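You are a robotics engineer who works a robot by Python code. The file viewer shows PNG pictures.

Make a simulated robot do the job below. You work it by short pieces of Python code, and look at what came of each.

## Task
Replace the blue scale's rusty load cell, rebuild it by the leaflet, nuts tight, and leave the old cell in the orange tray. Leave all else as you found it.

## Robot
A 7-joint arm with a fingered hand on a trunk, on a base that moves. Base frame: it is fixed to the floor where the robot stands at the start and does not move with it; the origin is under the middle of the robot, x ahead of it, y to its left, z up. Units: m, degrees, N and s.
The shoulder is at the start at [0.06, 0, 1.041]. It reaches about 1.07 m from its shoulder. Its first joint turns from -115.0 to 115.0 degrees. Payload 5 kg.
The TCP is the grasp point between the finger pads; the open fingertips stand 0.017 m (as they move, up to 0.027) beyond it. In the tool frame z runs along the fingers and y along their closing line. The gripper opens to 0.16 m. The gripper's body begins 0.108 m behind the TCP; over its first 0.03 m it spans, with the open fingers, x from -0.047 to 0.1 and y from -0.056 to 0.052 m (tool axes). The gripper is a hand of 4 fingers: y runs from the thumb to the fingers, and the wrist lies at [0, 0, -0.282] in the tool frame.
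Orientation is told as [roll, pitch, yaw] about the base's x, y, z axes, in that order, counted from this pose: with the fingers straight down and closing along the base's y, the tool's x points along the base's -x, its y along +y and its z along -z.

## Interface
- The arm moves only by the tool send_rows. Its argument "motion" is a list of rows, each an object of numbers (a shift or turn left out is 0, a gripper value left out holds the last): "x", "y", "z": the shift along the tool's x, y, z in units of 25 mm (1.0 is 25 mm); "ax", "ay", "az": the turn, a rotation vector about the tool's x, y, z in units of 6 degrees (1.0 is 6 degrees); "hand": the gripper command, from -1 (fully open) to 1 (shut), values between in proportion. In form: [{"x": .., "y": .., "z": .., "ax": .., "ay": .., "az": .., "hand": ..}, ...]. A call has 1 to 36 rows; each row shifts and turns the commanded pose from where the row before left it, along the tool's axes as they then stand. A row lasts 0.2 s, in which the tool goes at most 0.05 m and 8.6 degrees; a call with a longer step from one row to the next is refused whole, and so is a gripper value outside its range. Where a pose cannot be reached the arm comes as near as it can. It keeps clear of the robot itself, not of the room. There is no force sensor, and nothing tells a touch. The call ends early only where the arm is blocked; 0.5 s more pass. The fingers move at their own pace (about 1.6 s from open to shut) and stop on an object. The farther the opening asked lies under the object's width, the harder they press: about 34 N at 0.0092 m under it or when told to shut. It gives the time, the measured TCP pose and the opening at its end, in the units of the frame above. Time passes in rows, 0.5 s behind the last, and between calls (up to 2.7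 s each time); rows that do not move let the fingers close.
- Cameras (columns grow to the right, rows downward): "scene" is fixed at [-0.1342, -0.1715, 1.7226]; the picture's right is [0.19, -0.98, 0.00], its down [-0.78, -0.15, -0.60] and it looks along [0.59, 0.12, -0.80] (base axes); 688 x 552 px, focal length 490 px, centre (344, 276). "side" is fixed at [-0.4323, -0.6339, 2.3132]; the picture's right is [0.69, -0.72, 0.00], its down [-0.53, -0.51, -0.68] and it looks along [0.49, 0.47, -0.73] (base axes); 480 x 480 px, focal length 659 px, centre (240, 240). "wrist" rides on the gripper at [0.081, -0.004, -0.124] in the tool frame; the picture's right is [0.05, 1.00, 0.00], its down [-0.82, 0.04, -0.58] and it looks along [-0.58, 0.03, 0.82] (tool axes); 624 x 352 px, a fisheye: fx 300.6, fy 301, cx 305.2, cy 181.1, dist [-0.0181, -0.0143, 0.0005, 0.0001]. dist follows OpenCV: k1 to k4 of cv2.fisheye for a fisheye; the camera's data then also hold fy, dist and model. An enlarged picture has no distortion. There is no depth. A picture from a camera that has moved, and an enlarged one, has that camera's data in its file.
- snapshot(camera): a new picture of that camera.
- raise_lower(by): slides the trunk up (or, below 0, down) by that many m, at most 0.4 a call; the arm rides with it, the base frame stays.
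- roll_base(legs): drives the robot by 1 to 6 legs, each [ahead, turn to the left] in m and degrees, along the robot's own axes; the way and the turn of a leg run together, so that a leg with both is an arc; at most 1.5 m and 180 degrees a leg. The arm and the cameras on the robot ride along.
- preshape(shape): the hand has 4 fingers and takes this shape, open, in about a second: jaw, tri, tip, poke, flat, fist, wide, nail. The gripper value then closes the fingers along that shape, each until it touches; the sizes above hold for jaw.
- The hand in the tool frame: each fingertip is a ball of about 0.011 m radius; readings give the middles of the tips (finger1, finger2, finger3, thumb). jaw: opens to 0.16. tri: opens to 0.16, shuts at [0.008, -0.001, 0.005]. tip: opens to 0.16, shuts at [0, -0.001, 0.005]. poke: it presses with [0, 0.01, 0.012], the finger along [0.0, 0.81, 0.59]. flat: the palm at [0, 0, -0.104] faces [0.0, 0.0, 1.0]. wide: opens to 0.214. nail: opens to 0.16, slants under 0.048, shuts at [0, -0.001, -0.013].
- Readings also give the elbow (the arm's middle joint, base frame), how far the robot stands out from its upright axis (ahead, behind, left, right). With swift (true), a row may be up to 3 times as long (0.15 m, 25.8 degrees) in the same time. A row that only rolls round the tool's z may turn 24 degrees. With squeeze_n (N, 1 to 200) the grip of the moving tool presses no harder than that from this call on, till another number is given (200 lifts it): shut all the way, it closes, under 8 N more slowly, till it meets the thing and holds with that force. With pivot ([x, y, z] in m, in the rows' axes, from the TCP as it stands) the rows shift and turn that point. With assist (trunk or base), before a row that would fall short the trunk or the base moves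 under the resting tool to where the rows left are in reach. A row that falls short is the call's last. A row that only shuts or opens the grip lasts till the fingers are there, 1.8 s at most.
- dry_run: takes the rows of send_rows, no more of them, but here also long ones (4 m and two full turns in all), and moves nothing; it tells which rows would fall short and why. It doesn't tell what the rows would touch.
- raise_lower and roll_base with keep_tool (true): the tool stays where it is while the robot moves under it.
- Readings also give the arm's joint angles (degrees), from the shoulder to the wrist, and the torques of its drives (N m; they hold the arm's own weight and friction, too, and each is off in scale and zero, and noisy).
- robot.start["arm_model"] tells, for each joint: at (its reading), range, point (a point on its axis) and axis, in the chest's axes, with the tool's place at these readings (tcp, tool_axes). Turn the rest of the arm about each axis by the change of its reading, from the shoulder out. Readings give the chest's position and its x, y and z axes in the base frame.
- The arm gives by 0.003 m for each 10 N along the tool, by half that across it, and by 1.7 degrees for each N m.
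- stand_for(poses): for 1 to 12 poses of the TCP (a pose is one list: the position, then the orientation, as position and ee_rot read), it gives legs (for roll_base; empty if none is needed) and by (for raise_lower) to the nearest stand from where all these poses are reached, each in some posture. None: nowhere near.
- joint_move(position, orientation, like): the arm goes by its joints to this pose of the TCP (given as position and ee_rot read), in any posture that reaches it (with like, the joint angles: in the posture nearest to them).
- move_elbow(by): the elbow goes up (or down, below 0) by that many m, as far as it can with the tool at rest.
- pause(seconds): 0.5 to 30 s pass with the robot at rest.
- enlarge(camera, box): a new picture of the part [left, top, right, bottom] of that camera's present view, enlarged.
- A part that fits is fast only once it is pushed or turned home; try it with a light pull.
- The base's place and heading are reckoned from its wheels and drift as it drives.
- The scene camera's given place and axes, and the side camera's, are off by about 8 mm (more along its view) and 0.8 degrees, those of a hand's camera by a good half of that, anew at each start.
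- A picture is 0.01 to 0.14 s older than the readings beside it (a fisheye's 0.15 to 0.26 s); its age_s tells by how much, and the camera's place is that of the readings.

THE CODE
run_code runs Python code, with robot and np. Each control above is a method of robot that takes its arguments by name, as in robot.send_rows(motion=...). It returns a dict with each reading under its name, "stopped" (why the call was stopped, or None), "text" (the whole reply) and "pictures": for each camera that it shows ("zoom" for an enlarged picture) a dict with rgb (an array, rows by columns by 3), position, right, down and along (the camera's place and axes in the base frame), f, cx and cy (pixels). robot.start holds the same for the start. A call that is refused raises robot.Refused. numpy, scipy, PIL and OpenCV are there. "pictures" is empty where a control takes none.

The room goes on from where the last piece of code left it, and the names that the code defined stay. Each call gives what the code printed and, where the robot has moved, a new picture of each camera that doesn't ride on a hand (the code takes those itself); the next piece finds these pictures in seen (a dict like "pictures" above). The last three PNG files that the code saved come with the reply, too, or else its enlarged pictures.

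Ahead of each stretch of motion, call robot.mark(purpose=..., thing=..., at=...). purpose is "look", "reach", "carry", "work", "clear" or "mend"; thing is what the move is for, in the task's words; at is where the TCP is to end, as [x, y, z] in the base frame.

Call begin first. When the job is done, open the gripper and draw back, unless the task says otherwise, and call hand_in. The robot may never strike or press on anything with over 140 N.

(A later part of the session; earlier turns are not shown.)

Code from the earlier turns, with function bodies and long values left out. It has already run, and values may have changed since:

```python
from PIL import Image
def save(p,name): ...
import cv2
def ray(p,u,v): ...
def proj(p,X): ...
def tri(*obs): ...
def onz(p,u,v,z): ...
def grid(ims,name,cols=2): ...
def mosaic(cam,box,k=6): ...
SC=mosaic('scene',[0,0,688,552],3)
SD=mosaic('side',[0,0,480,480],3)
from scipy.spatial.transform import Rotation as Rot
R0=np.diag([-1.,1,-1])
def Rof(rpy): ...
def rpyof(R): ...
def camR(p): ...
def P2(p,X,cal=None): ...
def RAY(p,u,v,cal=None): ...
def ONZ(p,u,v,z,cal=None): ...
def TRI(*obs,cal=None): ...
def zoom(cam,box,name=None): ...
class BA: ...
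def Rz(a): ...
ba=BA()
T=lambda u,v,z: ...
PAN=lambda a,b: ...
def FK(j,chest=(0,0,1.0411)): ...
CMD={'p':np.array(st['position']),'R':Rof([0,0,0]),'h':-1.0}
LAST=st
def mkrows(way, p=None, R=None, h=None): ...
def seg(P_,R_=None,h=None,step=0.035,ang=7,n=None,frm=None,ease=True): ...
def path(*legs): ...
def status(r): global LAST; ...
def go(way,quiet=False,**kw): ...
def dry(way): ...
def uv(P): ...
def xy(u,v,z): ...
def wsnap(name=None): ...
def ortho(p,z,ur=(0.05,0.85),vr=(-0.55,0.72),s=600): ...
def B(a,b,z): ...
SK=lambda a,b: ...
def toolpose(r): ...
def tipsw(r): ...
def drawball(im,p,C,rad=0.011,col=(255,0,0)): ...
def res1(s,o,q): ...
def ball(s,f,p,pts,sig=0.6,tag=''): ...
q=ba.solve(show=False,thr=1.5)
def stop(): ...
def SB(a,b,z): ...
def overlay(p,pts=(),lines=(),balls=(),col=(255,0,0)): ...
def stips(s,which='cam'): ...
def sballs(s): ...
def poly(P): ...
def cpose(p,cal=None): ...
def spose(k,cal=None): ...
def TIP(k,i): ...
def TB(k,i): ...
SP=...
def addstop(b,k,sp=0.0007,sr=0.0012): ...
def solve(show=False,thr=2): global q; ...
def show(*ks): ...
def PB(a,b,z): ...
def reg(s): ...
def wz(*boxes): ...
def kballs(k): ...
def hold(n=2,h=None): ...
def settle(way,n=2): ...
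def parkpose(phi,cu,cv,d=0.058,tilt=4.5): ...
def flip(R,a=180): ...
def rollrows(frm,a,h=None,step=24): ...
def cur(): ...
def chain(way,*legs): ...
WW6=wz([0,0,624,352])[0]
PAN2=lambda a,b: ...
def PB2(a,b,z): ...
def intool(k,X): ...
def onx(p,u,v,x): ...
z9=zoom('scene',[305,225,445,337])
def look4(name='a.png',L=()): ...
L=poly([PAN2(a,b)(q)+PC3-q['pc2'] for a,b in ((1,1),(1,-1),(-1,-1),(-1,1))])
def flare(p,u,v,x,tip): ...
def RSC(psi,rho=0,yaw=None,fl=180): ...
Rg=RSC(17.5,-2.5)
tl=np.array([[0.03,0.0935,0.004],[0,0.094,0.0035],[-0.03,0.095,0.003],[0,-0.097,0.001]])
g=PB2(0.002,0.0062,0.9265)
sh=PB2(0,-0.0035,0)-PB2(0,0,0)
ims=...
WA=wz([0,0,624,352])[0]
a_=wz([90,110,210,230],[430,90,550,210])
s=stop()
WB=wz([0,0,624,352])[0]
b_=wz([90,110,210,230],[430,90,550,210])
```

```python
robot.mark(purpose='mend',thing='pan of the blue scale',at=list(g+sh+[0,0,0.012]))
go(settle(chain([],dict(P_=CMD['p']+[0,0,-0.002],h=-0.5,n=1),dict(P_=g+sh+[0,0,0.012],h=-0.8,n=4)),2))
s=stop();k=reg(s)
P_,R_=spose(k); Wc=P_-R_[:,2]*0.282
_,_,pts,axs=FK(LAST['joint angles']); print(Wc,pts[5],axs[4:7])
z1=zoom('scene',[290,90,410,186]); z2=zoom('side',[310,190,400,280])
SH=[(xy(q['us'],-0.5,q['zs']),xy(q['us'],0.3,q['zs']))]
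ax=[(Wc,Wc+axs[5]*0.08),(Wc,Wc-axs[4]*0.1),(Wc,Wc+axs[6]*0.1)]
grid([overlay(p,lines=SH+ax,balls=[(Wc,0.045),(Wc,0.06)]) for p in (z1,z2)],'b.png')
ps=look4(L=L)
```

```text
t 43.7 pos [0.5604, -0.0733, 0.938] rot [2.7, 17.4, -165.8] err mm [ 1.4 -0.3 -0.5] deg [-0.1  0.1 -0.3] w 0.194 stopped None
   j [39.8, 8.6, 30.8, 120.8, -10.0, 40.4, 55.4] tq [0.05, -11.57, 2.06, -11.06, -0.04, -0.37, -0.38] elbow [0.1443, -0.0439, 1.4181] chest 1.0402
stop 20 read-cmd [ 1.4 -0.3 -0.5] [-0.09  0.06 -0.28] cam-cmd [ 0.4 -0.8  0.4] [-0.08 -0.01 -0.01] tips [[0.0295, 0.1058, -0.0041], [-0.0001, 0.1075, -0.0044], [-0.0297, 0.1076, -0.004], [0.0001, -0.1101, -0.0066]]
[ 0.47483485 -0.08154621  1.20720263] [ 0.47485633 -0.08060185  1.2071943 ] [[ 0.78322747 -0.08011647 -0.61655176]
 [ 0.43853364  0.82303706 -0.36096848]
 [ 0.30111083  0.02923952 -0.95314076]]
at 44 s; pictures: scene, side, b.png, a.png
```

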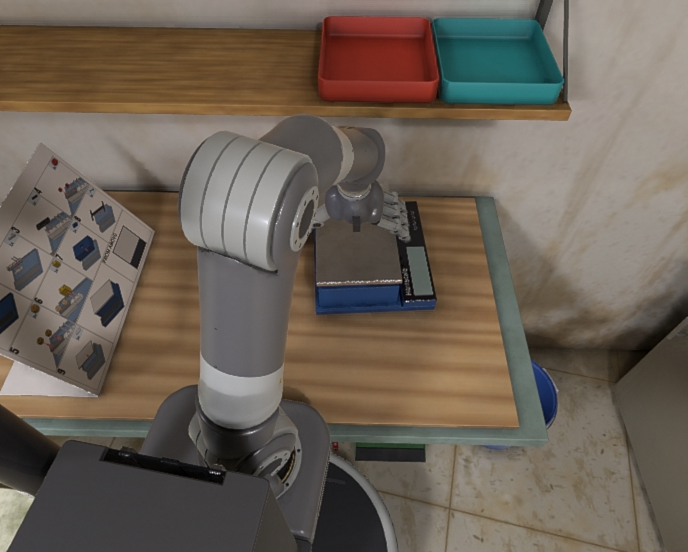

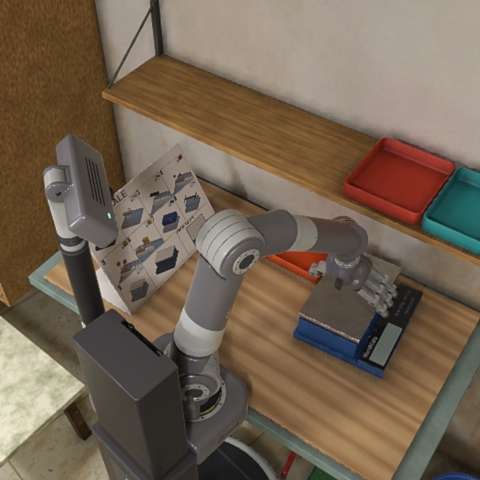

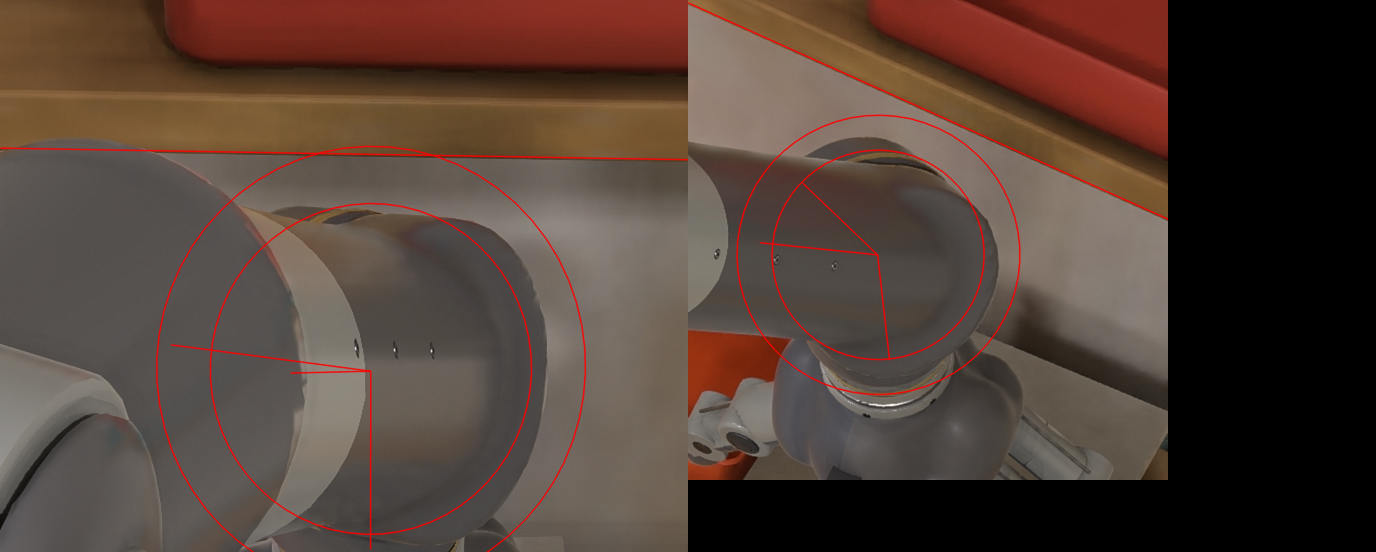

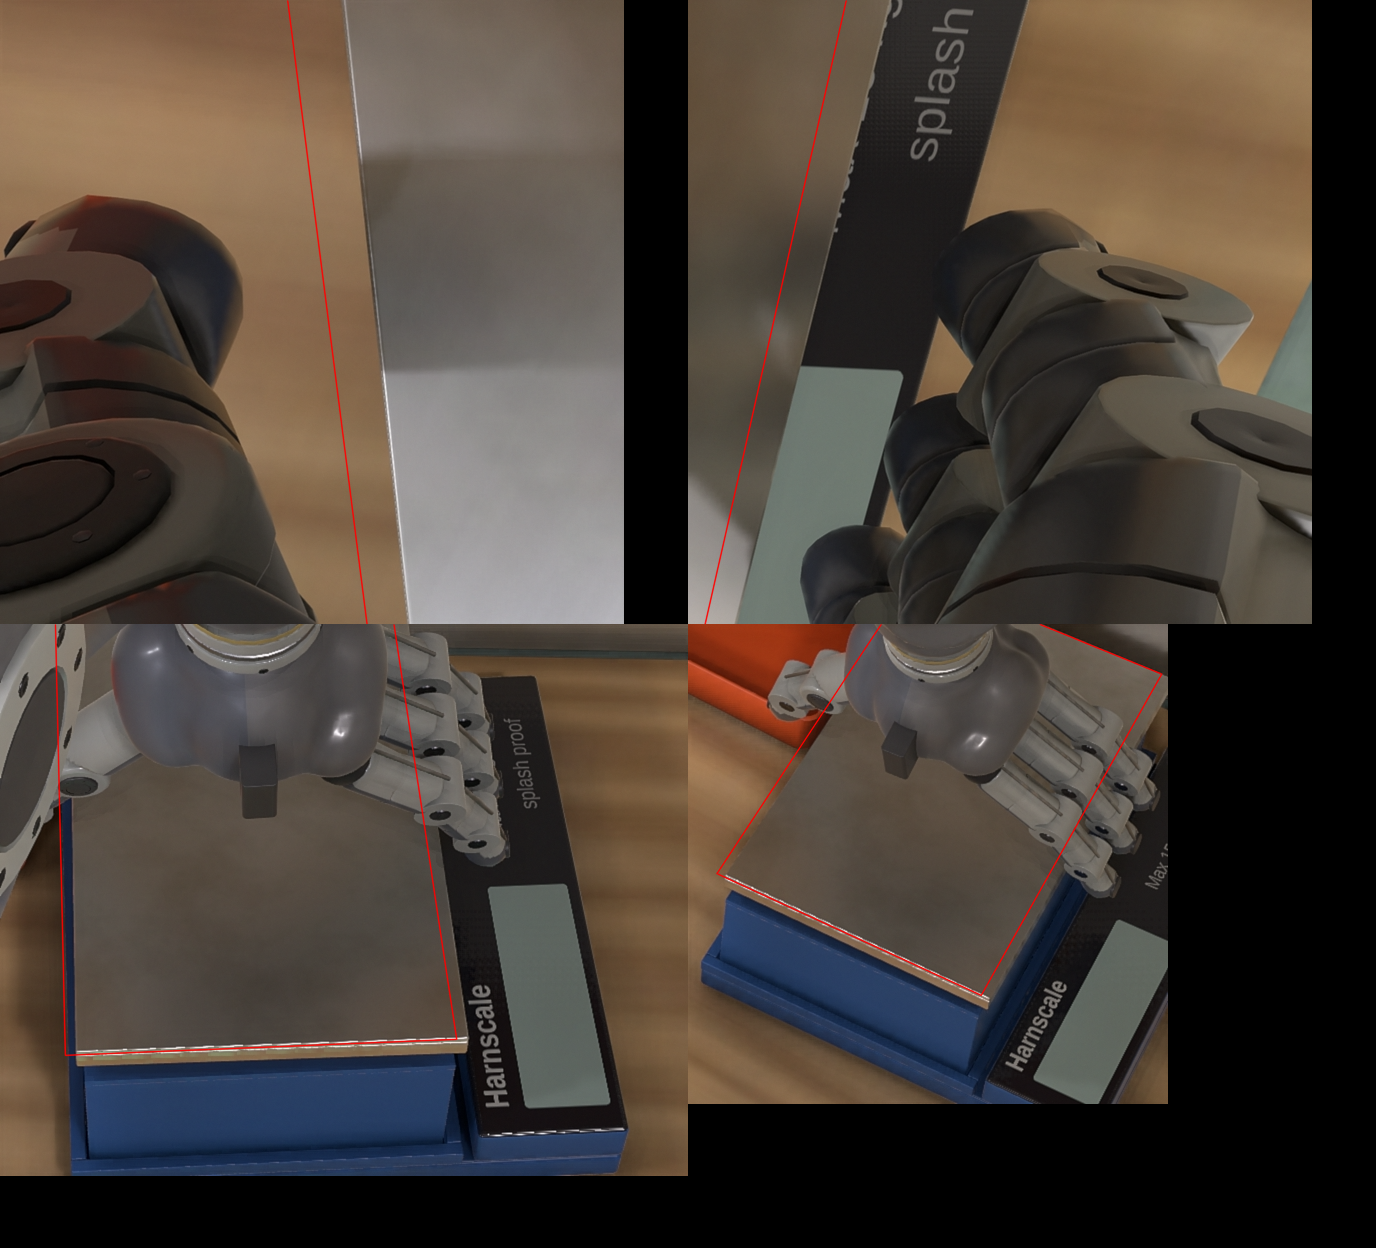

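```python
WT=wz([0,0,624,352])[0]
ta=zoom('scene',[205,180,320,272]) 
sca=dict(SC);
im1=SC['rgb'][560:760,610:950]; im2=SD['rgb'][640:870,740:1060]; im3=WW6['rgb'][0:230,370:624]; im4=WT['rgb'][40:280,0:260]
grid([cv2.resize(im1,None,fx=2.8,fy=2.8,interpolation=cv2.INTER_CUBIC),cv2.resize(im2,None,fx=2.8,fy=2.8,interpolation=cv2.INTER_CUBIC),cv2.resize(im3,None,fx=2.8,fy=2.8,interpolation=cv2.INTER_CUBIC),cv2.resize(im4,None,fx=2.8,fy=2.8,interpolation=cv2.INTER_CUBIC)],'a.png')
```

```text
at 44 s; pictures: a.png
```

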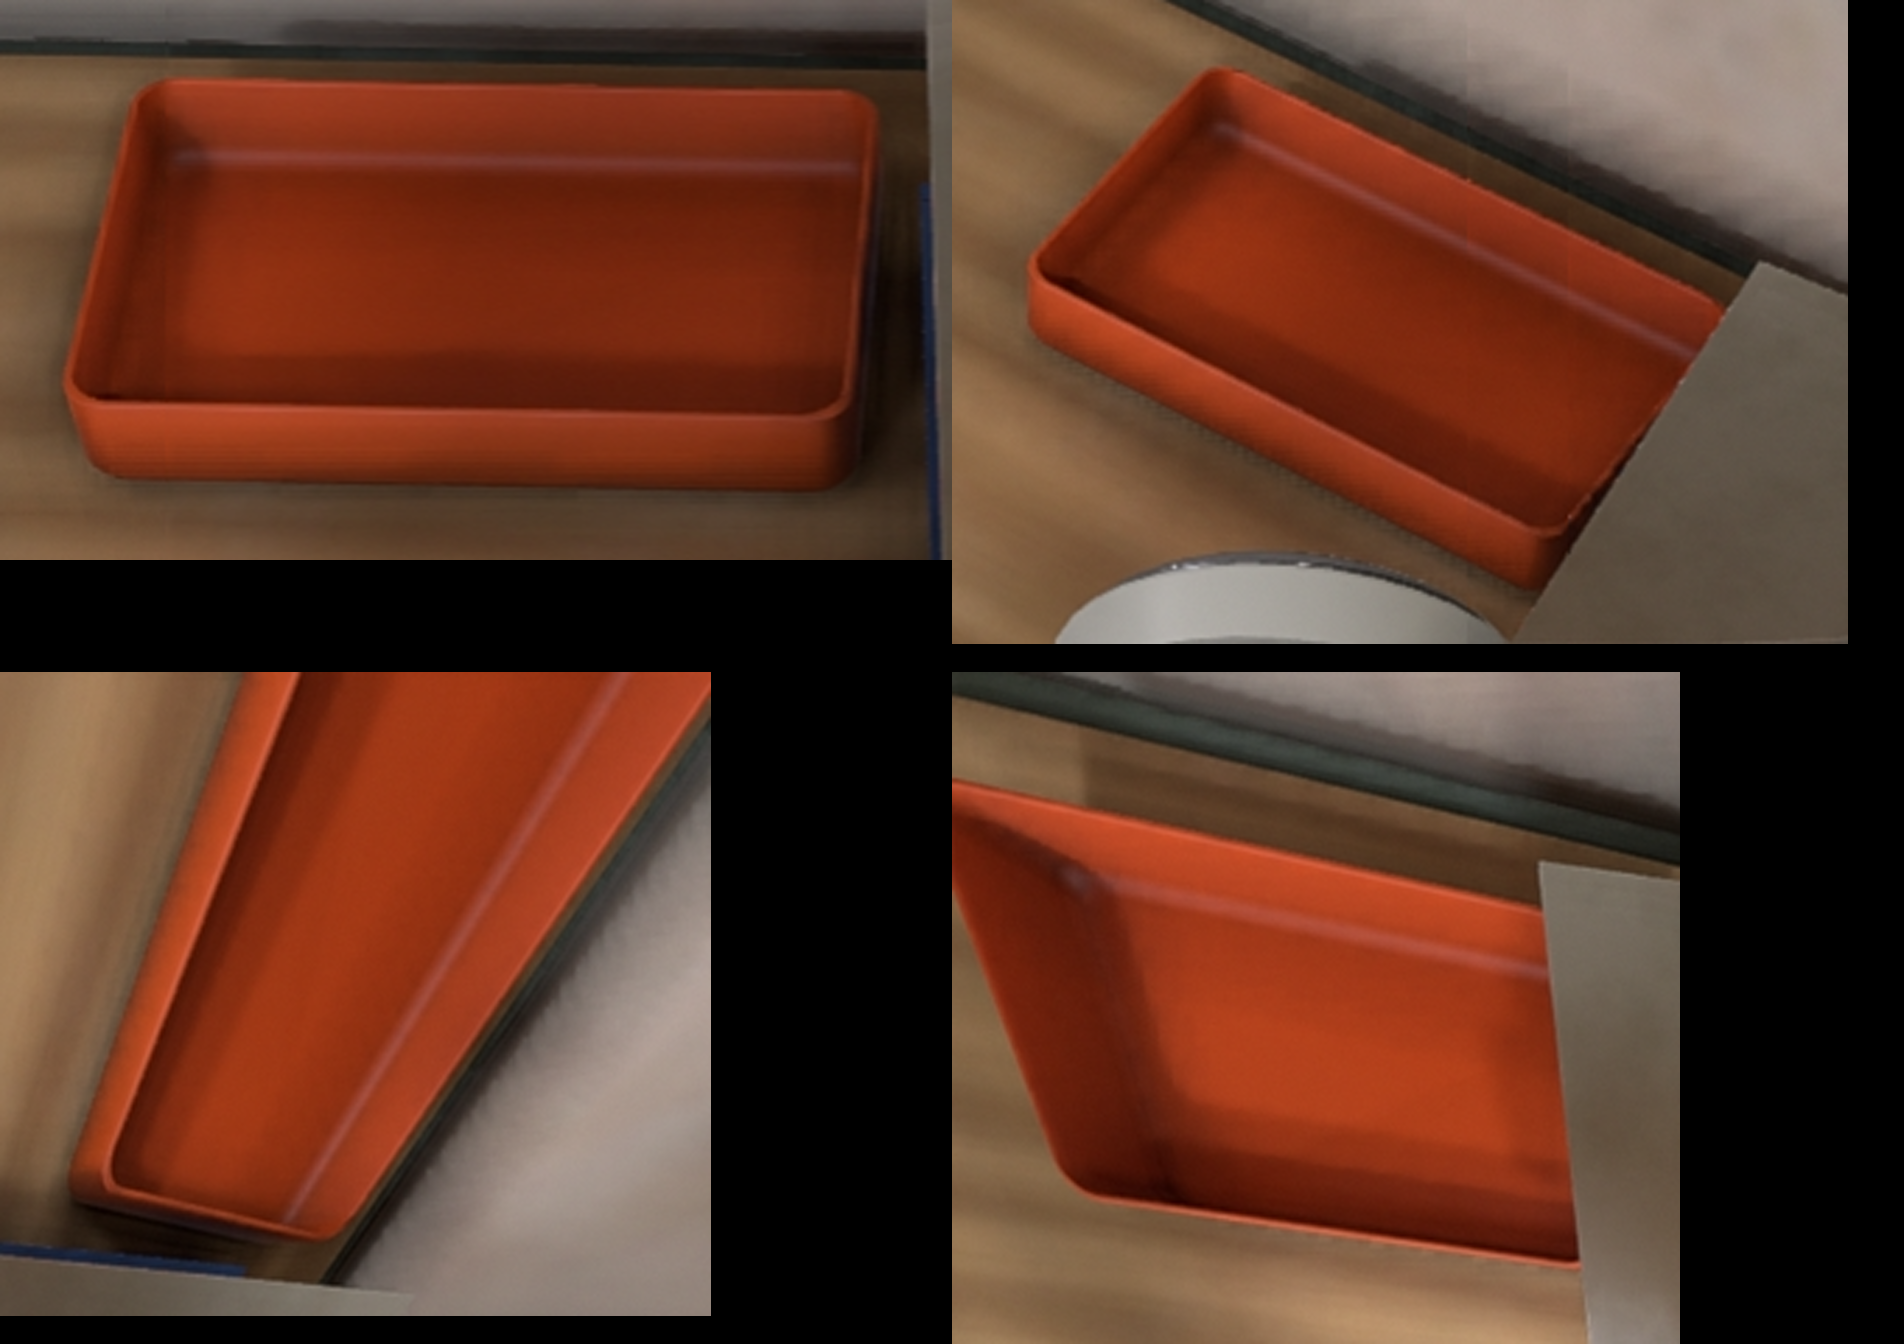

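```python
ba.add(tc=[0.63,0.165],tth=0.165,tl=0.11,tw=0.06,tz=0.868)
TR=lambda a,b,z='tz':(lambda q:np.r_[q['tc'],0]+Rz(q['tth'])@np.array([a*q['tw'],b*q['tl'],q[z]]))
def cv(pts,ox,oy,x0,y0): return [[(u-ox)/2.8+x0,(v-oy)/2.8+y0] for u,v in pts]
N_=(TR(-1,-1),TR(-1,1));F_=(TR(1,-1),TR(1,1));L_=(TR(-1,1),TR(1,1));R_2=(TR(-1,-1),TR(1,-1))
for ln,pts in ((N_,[[120,405],[790,419]]),(F_,[[180,77],[840,88]]),(L_,[[128,110],[66,365]]),(R_2,[[878,120],[853,385]])): ba.ln(*ln,SC,cv(pts,0,0,610,560),1,'tray sc')
for ln,pts in ((N_,[[1060,294],[1520,528]]),(F_,[[1260,78],[1700,292]]),(L_,[[1195,82],[1040,247]])): ba.ln(*ln,SD,cv(pts,952,0,740,640),1,'tray sd')
for ln,pts in ((N_,[[292,680],[108,1140]]),(F_,[[705,710],[365,1205]]),(R_2,[[130,1198],[300,1237]])): ba.ln(*ln,WW6,cv(pts,0,672,370,0),1,'tray w6')
for ln,pts in ((N_,[[1110,1203],[1570,1270]]),(F_,[[960,780],[1535,910]]),(L_,[[955,890],[1055,1160]])): ba.ln(*ln,WT,cv(pts,952,672,0,40),1,'tray wt')
for kk in list(ba.par):
    if kk in SP and not any(o[2].get('stop')==kk for o in ba.obs) : del ba.par[kk],ba.pri[kk]
solve(); show('tc','tth','tl','tw','tz','zt','us','zs'); print(uv(np.r_[q['tc'],0]))
```

```text
res pan r3 wrist [-1.8  5.9]
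  res p2 nr6 wrist [3.  3.2]
  res tray w6 wrist [ 2.8 -0.5]
cost 76.1717801301982 369
tc [0.6238 0.1637] +- [0.001 0.001]
tth 0.1599 +- 0.0034
tl 0.11 +- 0.0005
tw 0.0647 +- 0.0004
tz 0.8663 +- 0.0014
zt 0.8334 +- 0.001
us 0.5256 +- 0.0041
zs 1.2288 +- 0.0032
[0.64219422 0.05921845 0.        ]
at 44 s; pictures: none, as the robot has not moved
```

```python
TT=q['tt']; TYAW=np.degrees(q['tth'])
TRAY0=(q['tc'].copy(),q['tth'])
def TP(a,b,z): return np.r_[TRAY0[0],0]+Rz(TRAY0[1])@np.array([a,b,z])
gt=TP(-0.0635,0,0.8615)
Rt=RSC(15,0,TYAW,90)
robot.mark(purpose='reach',thing='orange tray',at=list(gt))
way=chain([],dict(P_=CMD['p']+[-0.012,0,0.035],n=2),dict(P_=xy(0.535,0.03,0.975),R_=RSC(17,0,TYAW,180)))
dry(chain(way,dict(a=-90),dict(P_=gt+[0,0,0.04],R_=Rt),dict(P_=gt),dict(P_=xy(0.3565,0.13,0.8615))))
go(settle(way,1))
s=stop();k=reg(s)
WW=wz([0,0,624,352])[0]; Image.fromarray(WW['rgb']).resize((1248,1248),Image.LANCZOS).save('a.png')
```

```text
would fall short: row 24 (row 24: joint 4 at its end (1 is at the shoulder); short by 0.024 m and 0.0 degrees; the last pose is in reach with the trunk moved by -0.05 m; with assist the robot looks for a place from which the rows are in reach)
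fingertips at the last pose, as now bent (base frame): [[0.426, 0.233, 0.892], [0.432, 0.203, 0.892], [0.437, 0.174, 0.892], [0.224, 0.17, 0.839]]
t 45.9 pos [0.5227, 0.1168, 0.9748] rot [0.0, 17.1, -170.9] err mm [-0.2 -0.2 -0.2] deg [ 0.  -0.1 -0.1] w 0.1915 stopped None
   j [25.3, 1.0, 40.9, 122.5, -16.2, 46.2, 87.2] tq [0.31, -8.47, 0.66, -11.07, -0.27, -0.53, -0.37] elbow [0.1051, 0.0075, 1.4251] chest 1.0402
stop 21 read-cmd [-0.2 -0.2 -0.2] [ 0.02 -0.1  -0.06] cam-cmd [ 2.2 -0.8  0.8] [-0.09 -0.17  0.1 ] tips [[0.0307, 0.1074, -0.0039], [-0.0001, 0.1075, -0.0044], [-0.0297, 0.1076, -0.004], [0.0, -0.1092, -0.0063]]
at 46 s; pictures: scene, side, a.png
```

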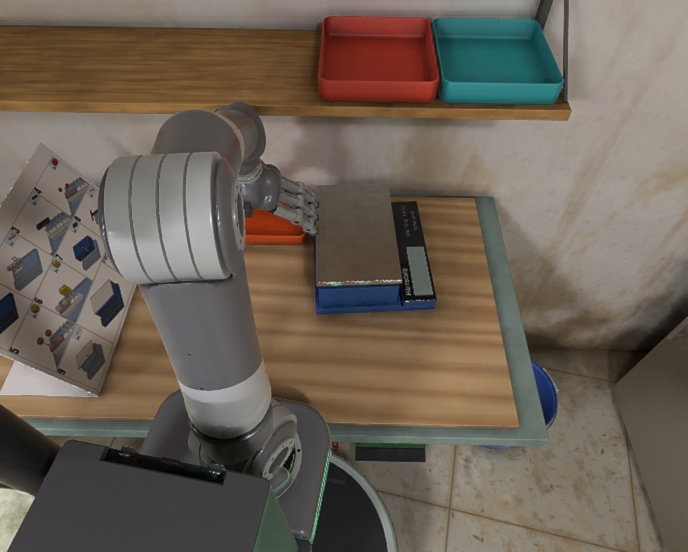

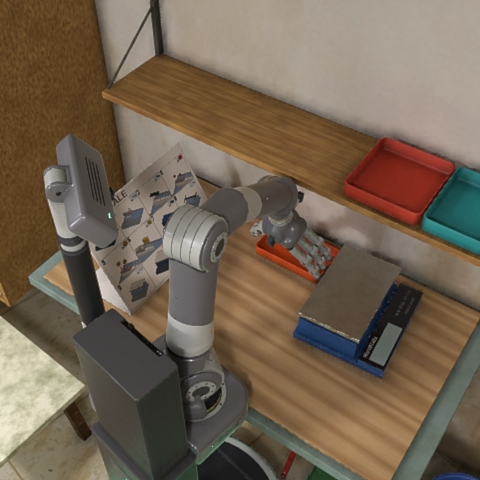

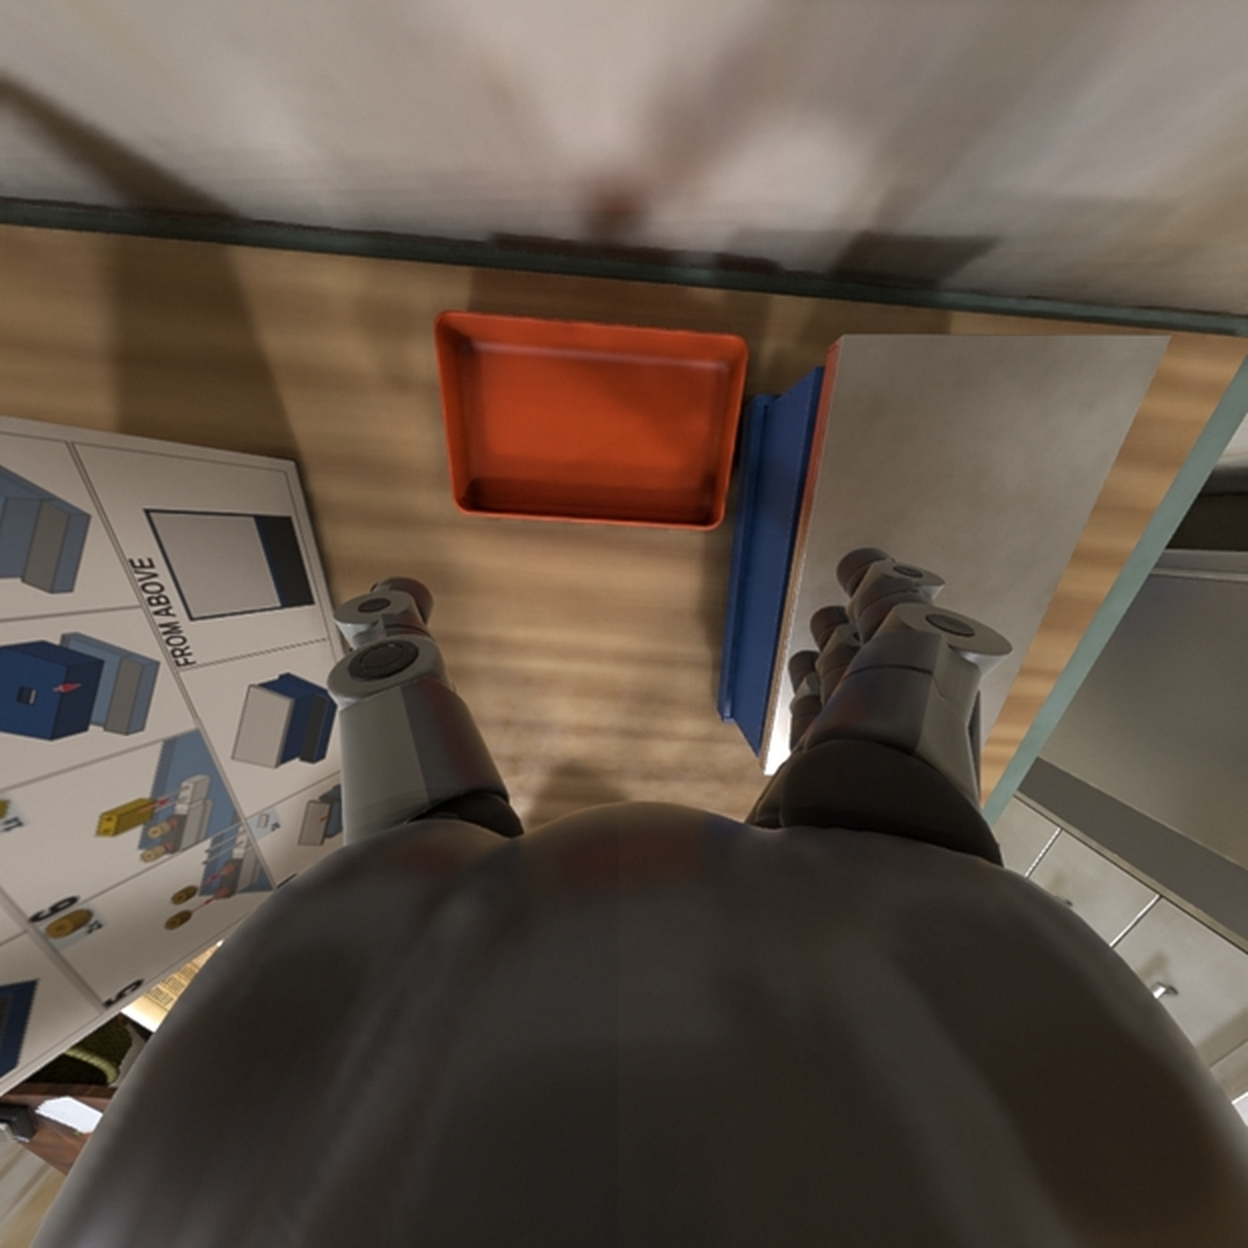

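```python
status(robot.preshape(shape='jaw')); CMD['h']=-1
HW=lambda w:1-2*w/0.16
way=chain([],dict(a=-90,h=HW(0.07)),dict(P_=gt+[-0.004,0,0.035],R_=Rt,h=HW(0.03),step=0.03))
dry(chain(way,dict(P_=gt),dict(P_=xy(0.50,0.085,0.8615)),dict(P_=xy(0.3565,0.13,0.8615),R_=RSC(0,0,TYAW,90))))
go(settle(way,2))
s=stop();k=reg(s)
TL=poly([TR(a,b)(q) for a,b in ((1,1),(1,-1),(-1,-1),(-1,1))])
WW=wz([0,0,624,352])[0]; w_=wz([200,60,420,280])[0]
grid([overlay(p,lines=TL,balls=kballs(k)) for p in (WW,w_)],'a.png')
```

```text
t 46.8 pos [0.5226, 0.1166, 0.9747] rot [-0.1, 17.1, -170.9] err mm [-0.3 -0.4 -0.3] deg [ 0.1 -0.1 -0. ] w 0.1597 stopped None
   j [25.3, 1.0, 40.8, 122.6, -16.0, 46.1, 87.0] tq [-0.3, -7.89, 0.92, -11.51, -0.3, -0.39, -0.38] elbow [0.1051, 0.0075, 1.4251] chest 1.0402
every row is in reach
fingertips at the last pose, as now bent (base frame): [[0.416, 0.232, 0.855], [0.421, 0.202, 0.855], [0.425, 0.172, 0.855], [0.238, 0.173, 0.858]]
t 48.9 pos [0.5416, 0.139, 0.9283] rot [15.7, -0.1, -80.6] err mm [-15.5 -14.6  31.8] deg [ 0.  -0.7  0.2] w 0.0587 stopped stopped in row 8: the arm was blocked; the commanded pose is now the measured one
   j [25.2, 11.8, 46.4, 120.8, -30.2, 42.9, 12.8] tq [0.43, -11.15, 2.45, -11.03, -0.2, -0.39, -0.36] elbow [0.167, -0.0207, 1.4139] chest 1.0401
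clock: 48.9
position: [0.5416, 0.139, 0.9283]
ee_rot: [15.7, -0.1, -80.6]
gripper_width: 0.0587
shape: jaw
fingertips: [[0.0306, 0.034, 0.0064], [-0.0006, 0.0291, 0.0057], [-0.0298, 0.0339, 0.0061], [-0.0001, -0.0501, 0.0037]]
joint angles: [25.2, 11.8, 46.4, 120.8, -30.2, 42.9, 12.8]
joint torques: [0.43, -11.15, 2.45, -11.03, -0.2, -0.39, -0.36]
elbow: [0.167, -0.0207, 1.4139]
joints allow a turn about the tool's z of: [170.0, -210.0]
trunk travel left (down, up): [-0.65, 0.34]
robot x, y, heading: [-0.0005, 0.0034, 0.0]
stands out: [0.611, 0.302, 0.345, 0.345]
chest position: [0.0012, -0.0, 1.0401]
chest axes: [[1.0, 0.0001, 0.0001], [-0.0001, 1.0, -0.0002], [-0.0001, 0.0002, 1.0]]
stopped in row 8: the arm was blocked; the commanded pose is now the measured one
Traceback (most recent call last):
  File "code58", line 6, in <module>
    go(settle(way,2))
    ~~^^^^^^^^^^^^^^^
  File "code13", line 53, in go
    if r['stopped']: print(r['text']); raise RuntimeError('stopped')
                                       ^^^^^^^^^^^^^^^^^^^^^^^^^^^^^
RuntimeError: stopped
at 49 s; pictures: scene, side
```

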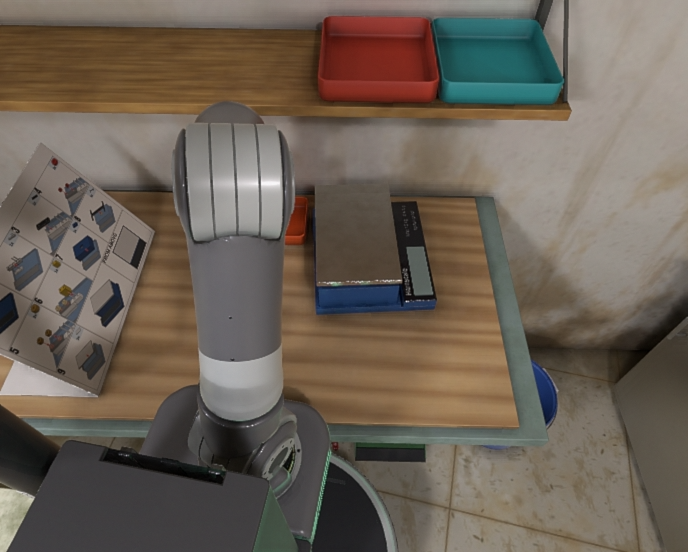

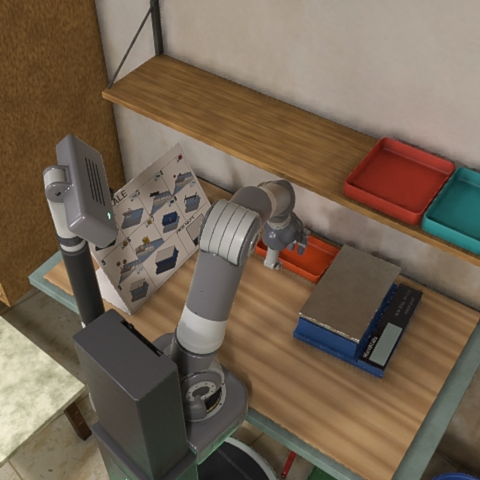

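```python
def resync(r=None):
    r=r or LAST; CMD['p']=np.array(r['position']); CMD['R']=Rof(r['ee_rot'])
resync()
status(robot.pause(seconds=0.5)); print(LAST['fingertips'])
s=stop();k=reg(s)
P_,R_=spose(k); Wc=P_-R_[:,2]*0.282; print(uv(Wc),uv(P_))
SH=[(xy(q['us'],-0.5,q['zs']),xy(q['us'],0.6,q['zs']))]
TL=poly([TR(a,b)(q) for a,b in ((1,1),(1,-1),(-1,-1),(-1,1))])
z1=zoom('scene',[170,70,290,166]); z2=zoom('side',[230,160,345,285]); WW=wz([0,0,624,352])[0]; z3=zoom('scene',[300,0,580,130])
grid([overlay(z1,lines=SH,balls=[(Wc,0.045)]),overlay(z2,lines=SH+TL,balls=[(Wc,0.045)]),overlay(WW,lines=TL+SH,balls=kballs(k)),z3['rgb']],'a.png')
```

```text
t 49.9 pos [0.5416, 0.1387, 0.9284] rot [15.7, -0.2, -80.7] err mm [ 0.  -0.3  0.1] deg [-0.1 -0.  -0.1] w 0.0291 stopped None
   j [25.2, 11.7, 46.4, 120.8, -30.1, 42.9, 12.8] tq [0.2, -10.51, 2.49, -11.35, -0.26, -0.37, -0.32] elbow [0.167, -0.0207, 1.4139] chest 1.0401
[[0.0299, 0.023, 0.0057], [0.0001, 0.023, 0.0066], [-0.0302, 0.023, 0.0064], [0.0002, -0.0248, 0.0026]]
stop 22 read-cmd [ 0.  -0.3  0.1] [-0.1  -0.02 -0.1 ] cam-cmd [-0.7  1.1 -0. ] [-0.08 -0.01  0.15] tips [[0.0299, 0.023, 0.0057], [0.0001, 0.023, 0.0066], [-0.0302, 0.023, 0.0064], [0.0002, -0.0248, 0.0026]]
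[0.48043633 0.04993496 1.19981069] [0.55674194 0.04905752 0.92833199]
at 50 s; pictures: scene, side, a.png
```

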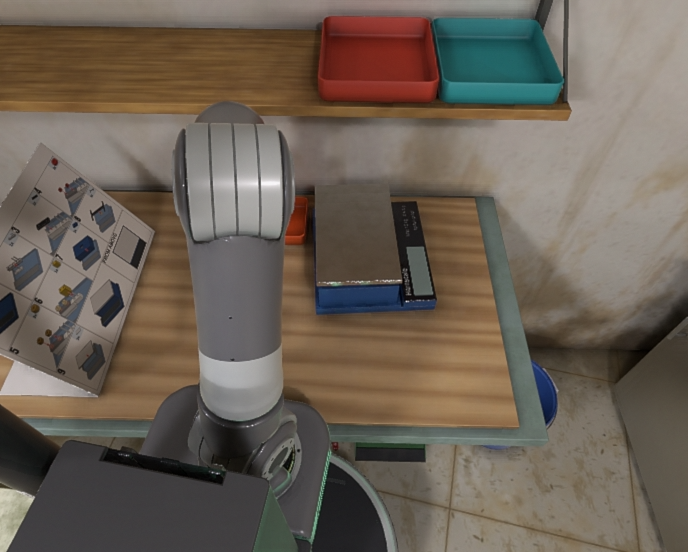

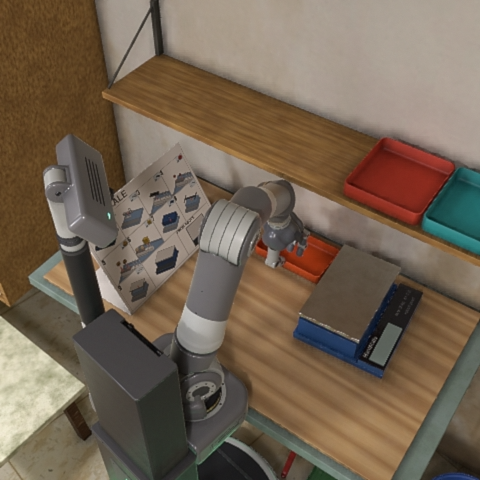

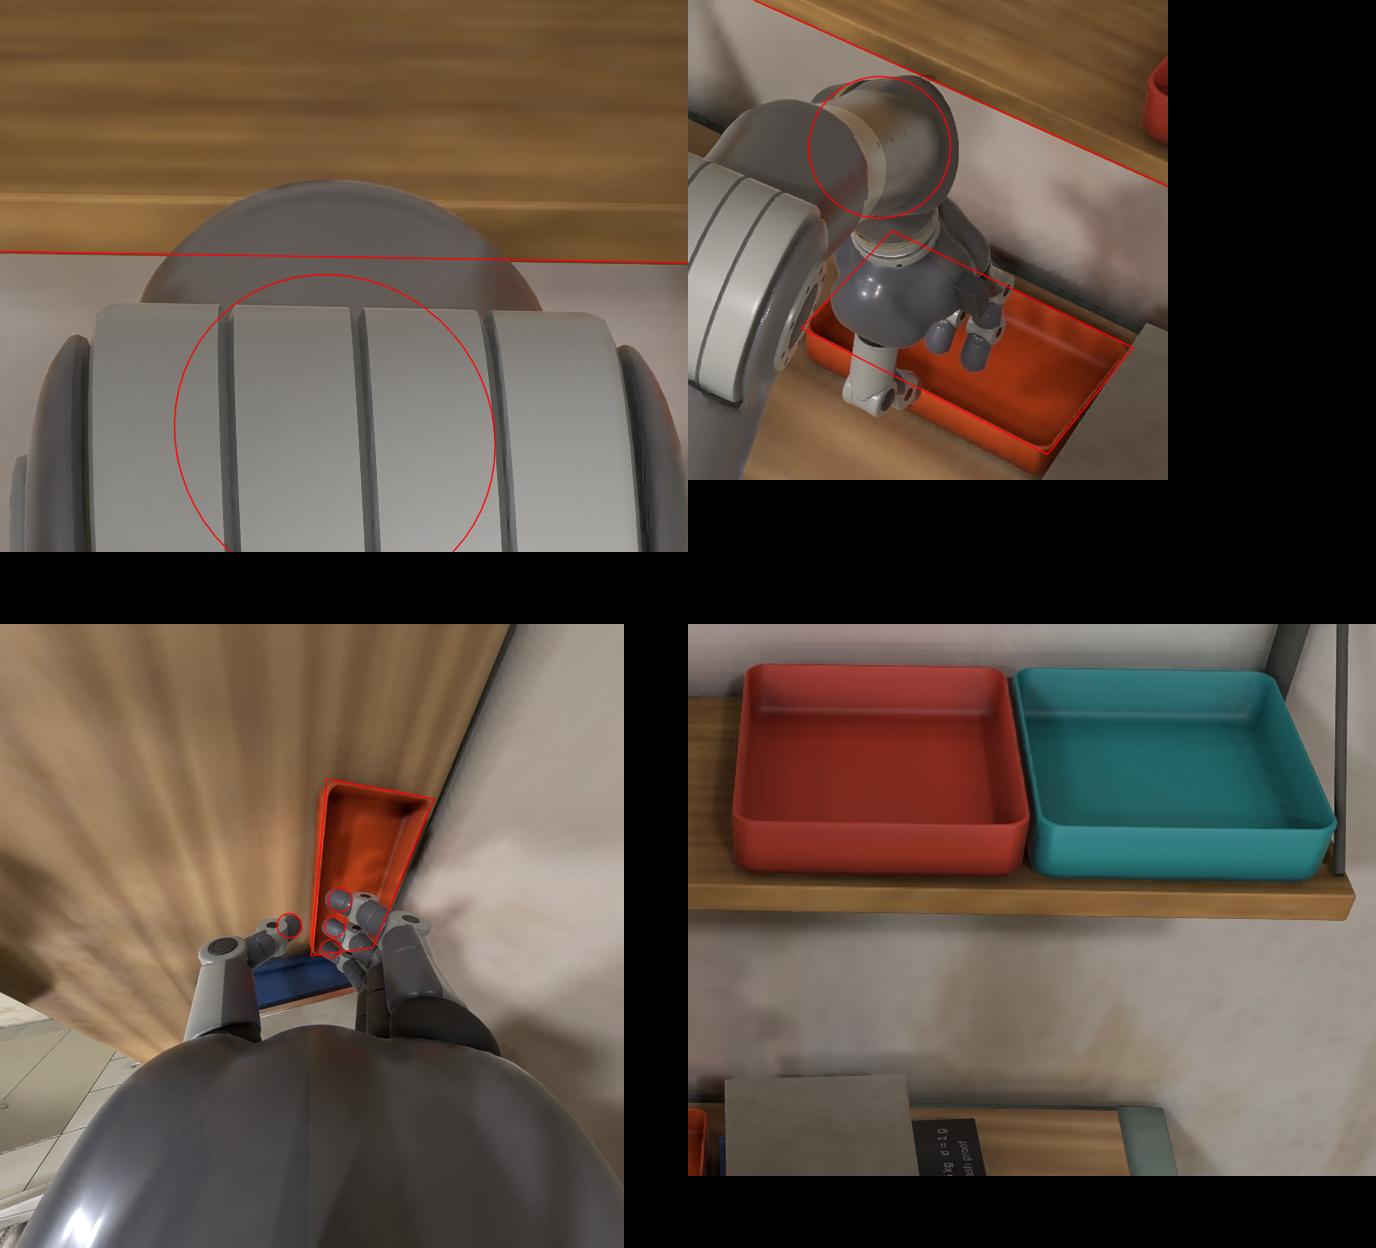

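```python
def clearance(way):
    m=1
    prev=cur()
    for w in way:
        for t in (0.5,1):
            P_=prev[0]+(w[0]-prev[0])*t; z=prev[1][:,2]*(1-t)+w[1][:,2]*t
            for back,r in ((0.282,0.0),(0.21,0.012),(0.14,0.0)):
                c=uv(P_-z/np.linalg.norm(z)*back); m=min(m,np.hypot(max(0.5256-c[0],0),max(1.229-c[2],0))+r)
        prev=w
    return m
_go=go
def go(way,minclear=0.064,**kw):
    c=clearance(way)
    if c<minclear: raise RuntimeError('shelf clearance %.4f'%c)
    return _go(way,**kw)
CMD['h']=HW(0.03)
Rt=RSC(20,0,TYAW,90)
gt=TP(-0.0635,0,0.8625)
way=chain([],dict(P_=xy(0.556,0.055,0.905),R_=Rt,n=2),dict(P_=gt+[0,0,0.022],n=2),dict(P_=gt,h=HW(0.026),n=2))
print(clearance(way[1:]) , [round(clearance([w]),3) for w in way])
robot.mark(purpose='reach',thing='orange tray',at=list(gt))
go(settle(way,1),minclear=0.055)
s=stop();k=reg(s)
w_=wz([200,60,420,280])[0]; z2=zoom('side',[240,200,345,300])
grid([overlay(p,lines=TL,balls=kballs(k)) for p in (w_,z2)],'a.png')
```

```text
0.07079680301205905 [np.float64(0.062), np.float64(0.071), np.float64(0.07), np.float64(0.07), np.float64(0.074), np.float64(0.079)]
t 51.8 pos [0.5607, 0.1534, 0.863] rot [20.1, 0.0, -80.9] err mm [-0.4 -0.2  0.5] deg [ 0.  -0.1 -0.1] w 0.025 stopped None
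   j [13.6, 19.1, 36.1, 123.9, -44.2, 28.5, 34.3] tq [0.05, -14.32, 3.34, -9.2, -0.33, -0.42, -0.33] elbow [0.2165, -0.0135, 1.3972] chest 1.0401
stop 23 read-cmd [-0.4 -0.2  0.5] [ 0.02 -0.1  -0.06] cam-cmd [ 0.3 -0.3  1.3] [ 0.07 -0.1   0.15] tips [[0.03, 0.0243, 0.0054], [0.0004, 0.0229, 0.0074], [-0.0309, 0.0234, 0.0062], [0.0003, -0.0248, 0.0042]]
at 52 s; pictures: scene, side, a.png
```

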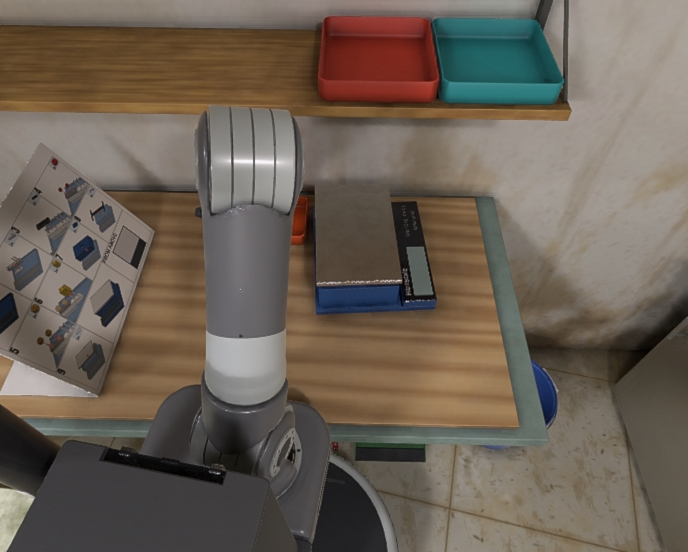

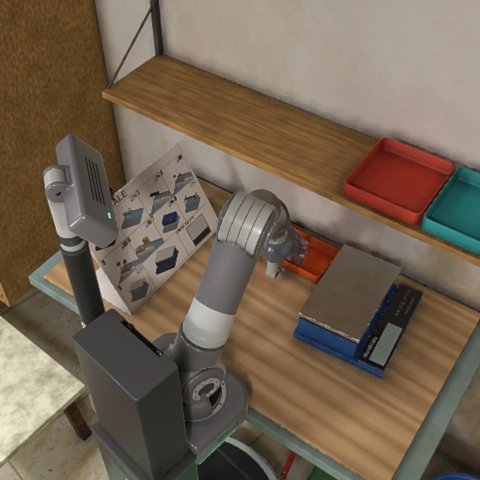

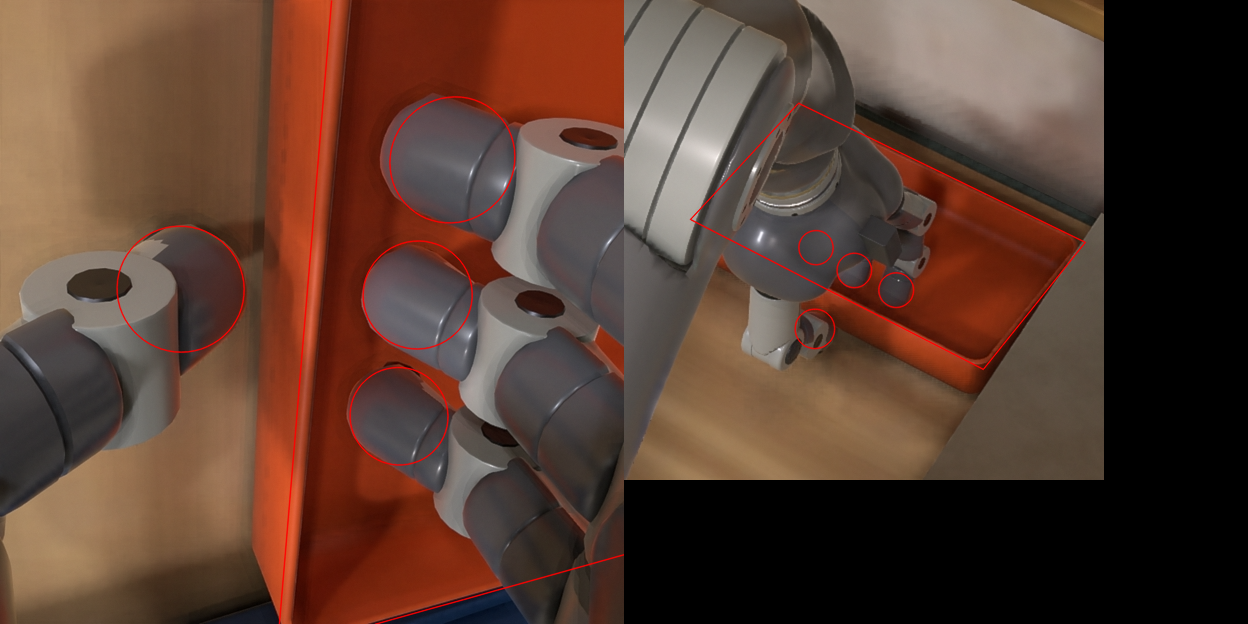

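```python
g0=gt+[0.001,0,-0.002]
end=xy(0.3565,0.125,0.8605)
robot.mark(purpose='carry',thing='orange tray',at=list(end))
way=chain([],dict(P_=g0,h=HW(0.005),n=2),dict(P_=g0,n=1))
way=chain(way,dict(P_=xy(0.555,0.064,0.8605),n=2),dict(P_=xy(0.50,0.08,0.8605),R_=RSC(14,0,TYAW,90),n=3),dict(P_=xy(0.37,0.121,0.8605),R_=RSC(1,0,TYAW,90),n=6),dict(P_=end,R_=RSC(0,0,TYAW,90),n=1))
go(settle(way,2),squeeze_n=6)
s=stop();k=reg(s)
WW=wz([0,0,624,352])[0]; z2=zoom('side',[170,220,330,380])
grid([overlay(p,balls=kballs(k)) for p in (WW,z2)],'a.png')
```

```text
t 55.4 pos [0.3299, 0.1811, 0.8613] rot [0.1, -0.2, -80.9] err mm [-1.4 -0.5  0.8] deg [-0.2 -0.1 -0.1] w 0.0031 stopped None
   j [16.4, 2.3, 50.8, 140.0, -14.7, 44.8, 16.0] tq [-0.27, -4.38, 1.01, -8.62, -0.17, 0.18, -0.37] elbow [0.1079, 0.0178, 1.4262] chest 1.0401
stop 24 read-cmd [-1.4 -0.5  0.8] [-0.18 -0.13 -0.06] cam-cmd [-0.2 -0.4  0.7] [ 0.01 -0.06  0.03] tips [[0.0297, 0.0112, 0.0055], [-0.0003, 0.0122, 0.0075], [-0.03, 0.0123, 0.0057], [0.0007, -0.0141, 0.0037]]
at 55 s; pictures: scene, side, a.png
```

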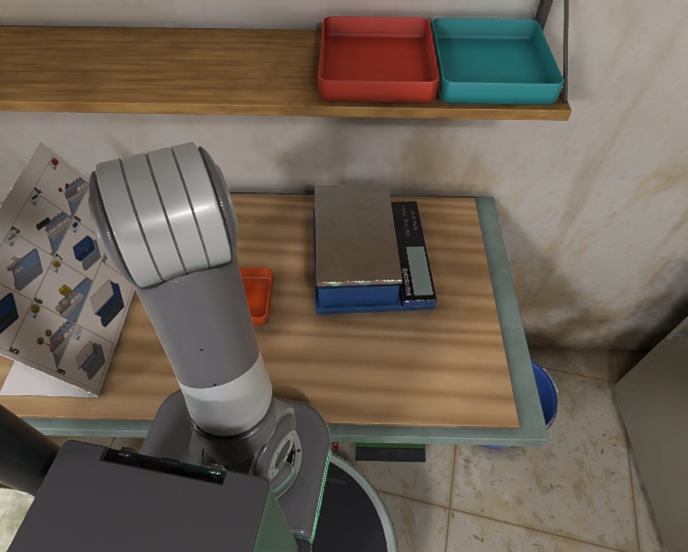

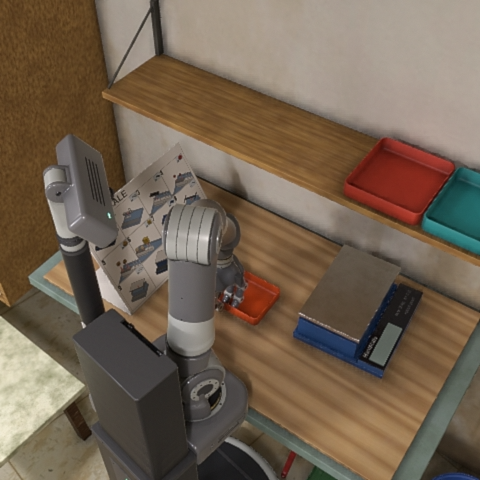

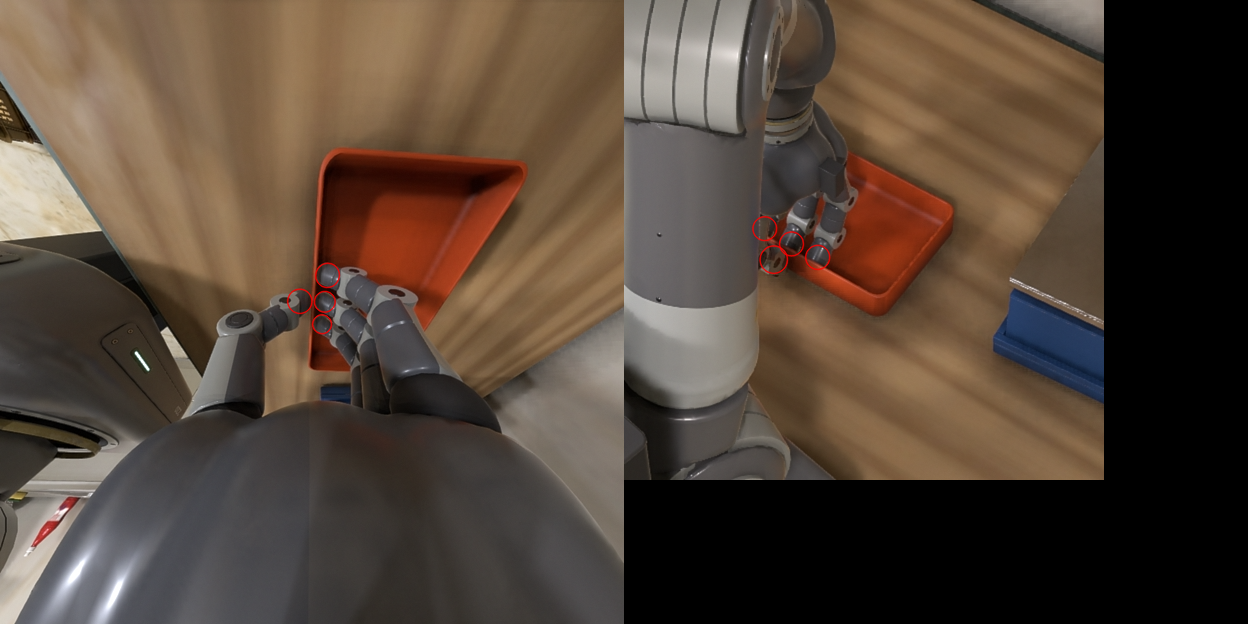

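```python
WT24=WW
robot.mark(purpose='clear',thing='orange tray',at=list(xy(0.40,0.09,0.965)))
go(chain([],dict(P_=CMD['p'],h=HW(0.03),n=2),dict(P_=CMD['p']+[0,0,0.04],h=HW(0.05),n=2),dict(P_=xy(0.41,0.08,0.975),h=-1,n=3)),squeeze_n=200)
status(robot.preshape(shape='wide')); CMD['h']=-1
s=stop();k=reg(s); WT25=wz([0,0,624,352])[0]; wt25=wz([215,20,480,285])[0]
Rg=RSC(16,-1.5)
hov=PB2(0.002,0.002,0.962)
robot.mark(purpose='reach',thing='pan of the blue scale',at=list(PB2(0.002,0.002,0.927)))
way=chain([],dict(P_=xy(0.47,-0.06,0.99),R_=RSC(9,0,None,140),step=0.04,ang=8),dict(P_=hov+[-0.006,0.003,0.012],R_=Rg,h=-0.82,step=0.035,ang=8),dict(P_=hov,n=1))
print(clearance(way))
go(settle(way,2))
s=stop();k=reg(s)
WW=wz([0,0,624,352])[0]; z9=zoom('scene',[305,225,445,337]); z10=zoom('scene',[120,230,300,374])
w26=wz([140,0,210,70],[420,0,500,80],[175,250,245,320],[370,250,440,320])
L=poly([PAN2(a,b)(q) for a,b in ((1,1),(1,-1),(-1,-1),(-1,1))])
grid([overlay(p,lines=L) for p in w26+[WW]],'a.png',3)
grid([WT25['rgb'],wt25['rgb'],z10['rgb'],overlay(z9,lines=L)],'b.png')
```

```text
t 58.3 pos [0.3933, 0.1454, 0.9744] rot [0.1, 0.1, -80.9] err mm [ 1.9 -0.5 -0.6] deg [ 0.1 -0.1 -0.1] w 0.1105 stopped None
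   j [24.2, -6.8, 45.1, 126.2, -13.2, 69.0, -10.3] tq [-0.6, -3.39, -0.14, -10.68, -0.24, -0.02, -0.32] elbow [0.0571, 0.0346, 1.4244] chest 1.0397
t 59.6 pos [0.3931, 0.1453, 0.9739] rot [0.1, 0.0, -80.9] err mm [ 1.7 -0.6 -1.1] deg [ 0.  -0.1 -0.1] w 0.2101 stopped None
   j [24.1, -6.8, 45.2, 126.3, -13.3, 68.9, -10.1] tq [-0.41, -3.86, -0.04, -11.02, -0.13, -0.03, -0.29] elbow [0.0571, 0.0346, 1.4244] chest 1.0397
stop 25 read-cmd [ 1.7 -0.6 -1.1] [ 0.02 -0.1  -0.06] cam-cmd [0.3 1.3 0.9] [-0.04 -0.06  0.13] tips [[0.0304, 0.1179, -0.0102], [0.0004, 0.1189, -0.0114], [-0.0302, 0.1184, -0.0113], [-0.0003, -0.1192, -0.0149]]
0.06380429287956207
Traceback (most recent call last):
  File "code62", line 12, in <module>
    go(settle(way,2))
    ~~^^^^^^^^^^^^^^^
  File "code60", line 15, in go
    if c<minclear: raise RuntimeError('shelf clearance %.4f'%c)
                   ^^^^^^^^^^^^^^^^^^^^^^^^^^^^^^^^^^^^^^^^^^^^
RuntimeError: shelf clearance 0.0638
at 60 s; pictures: scene, side, 362_zoom.png, 363_zoom.png
```

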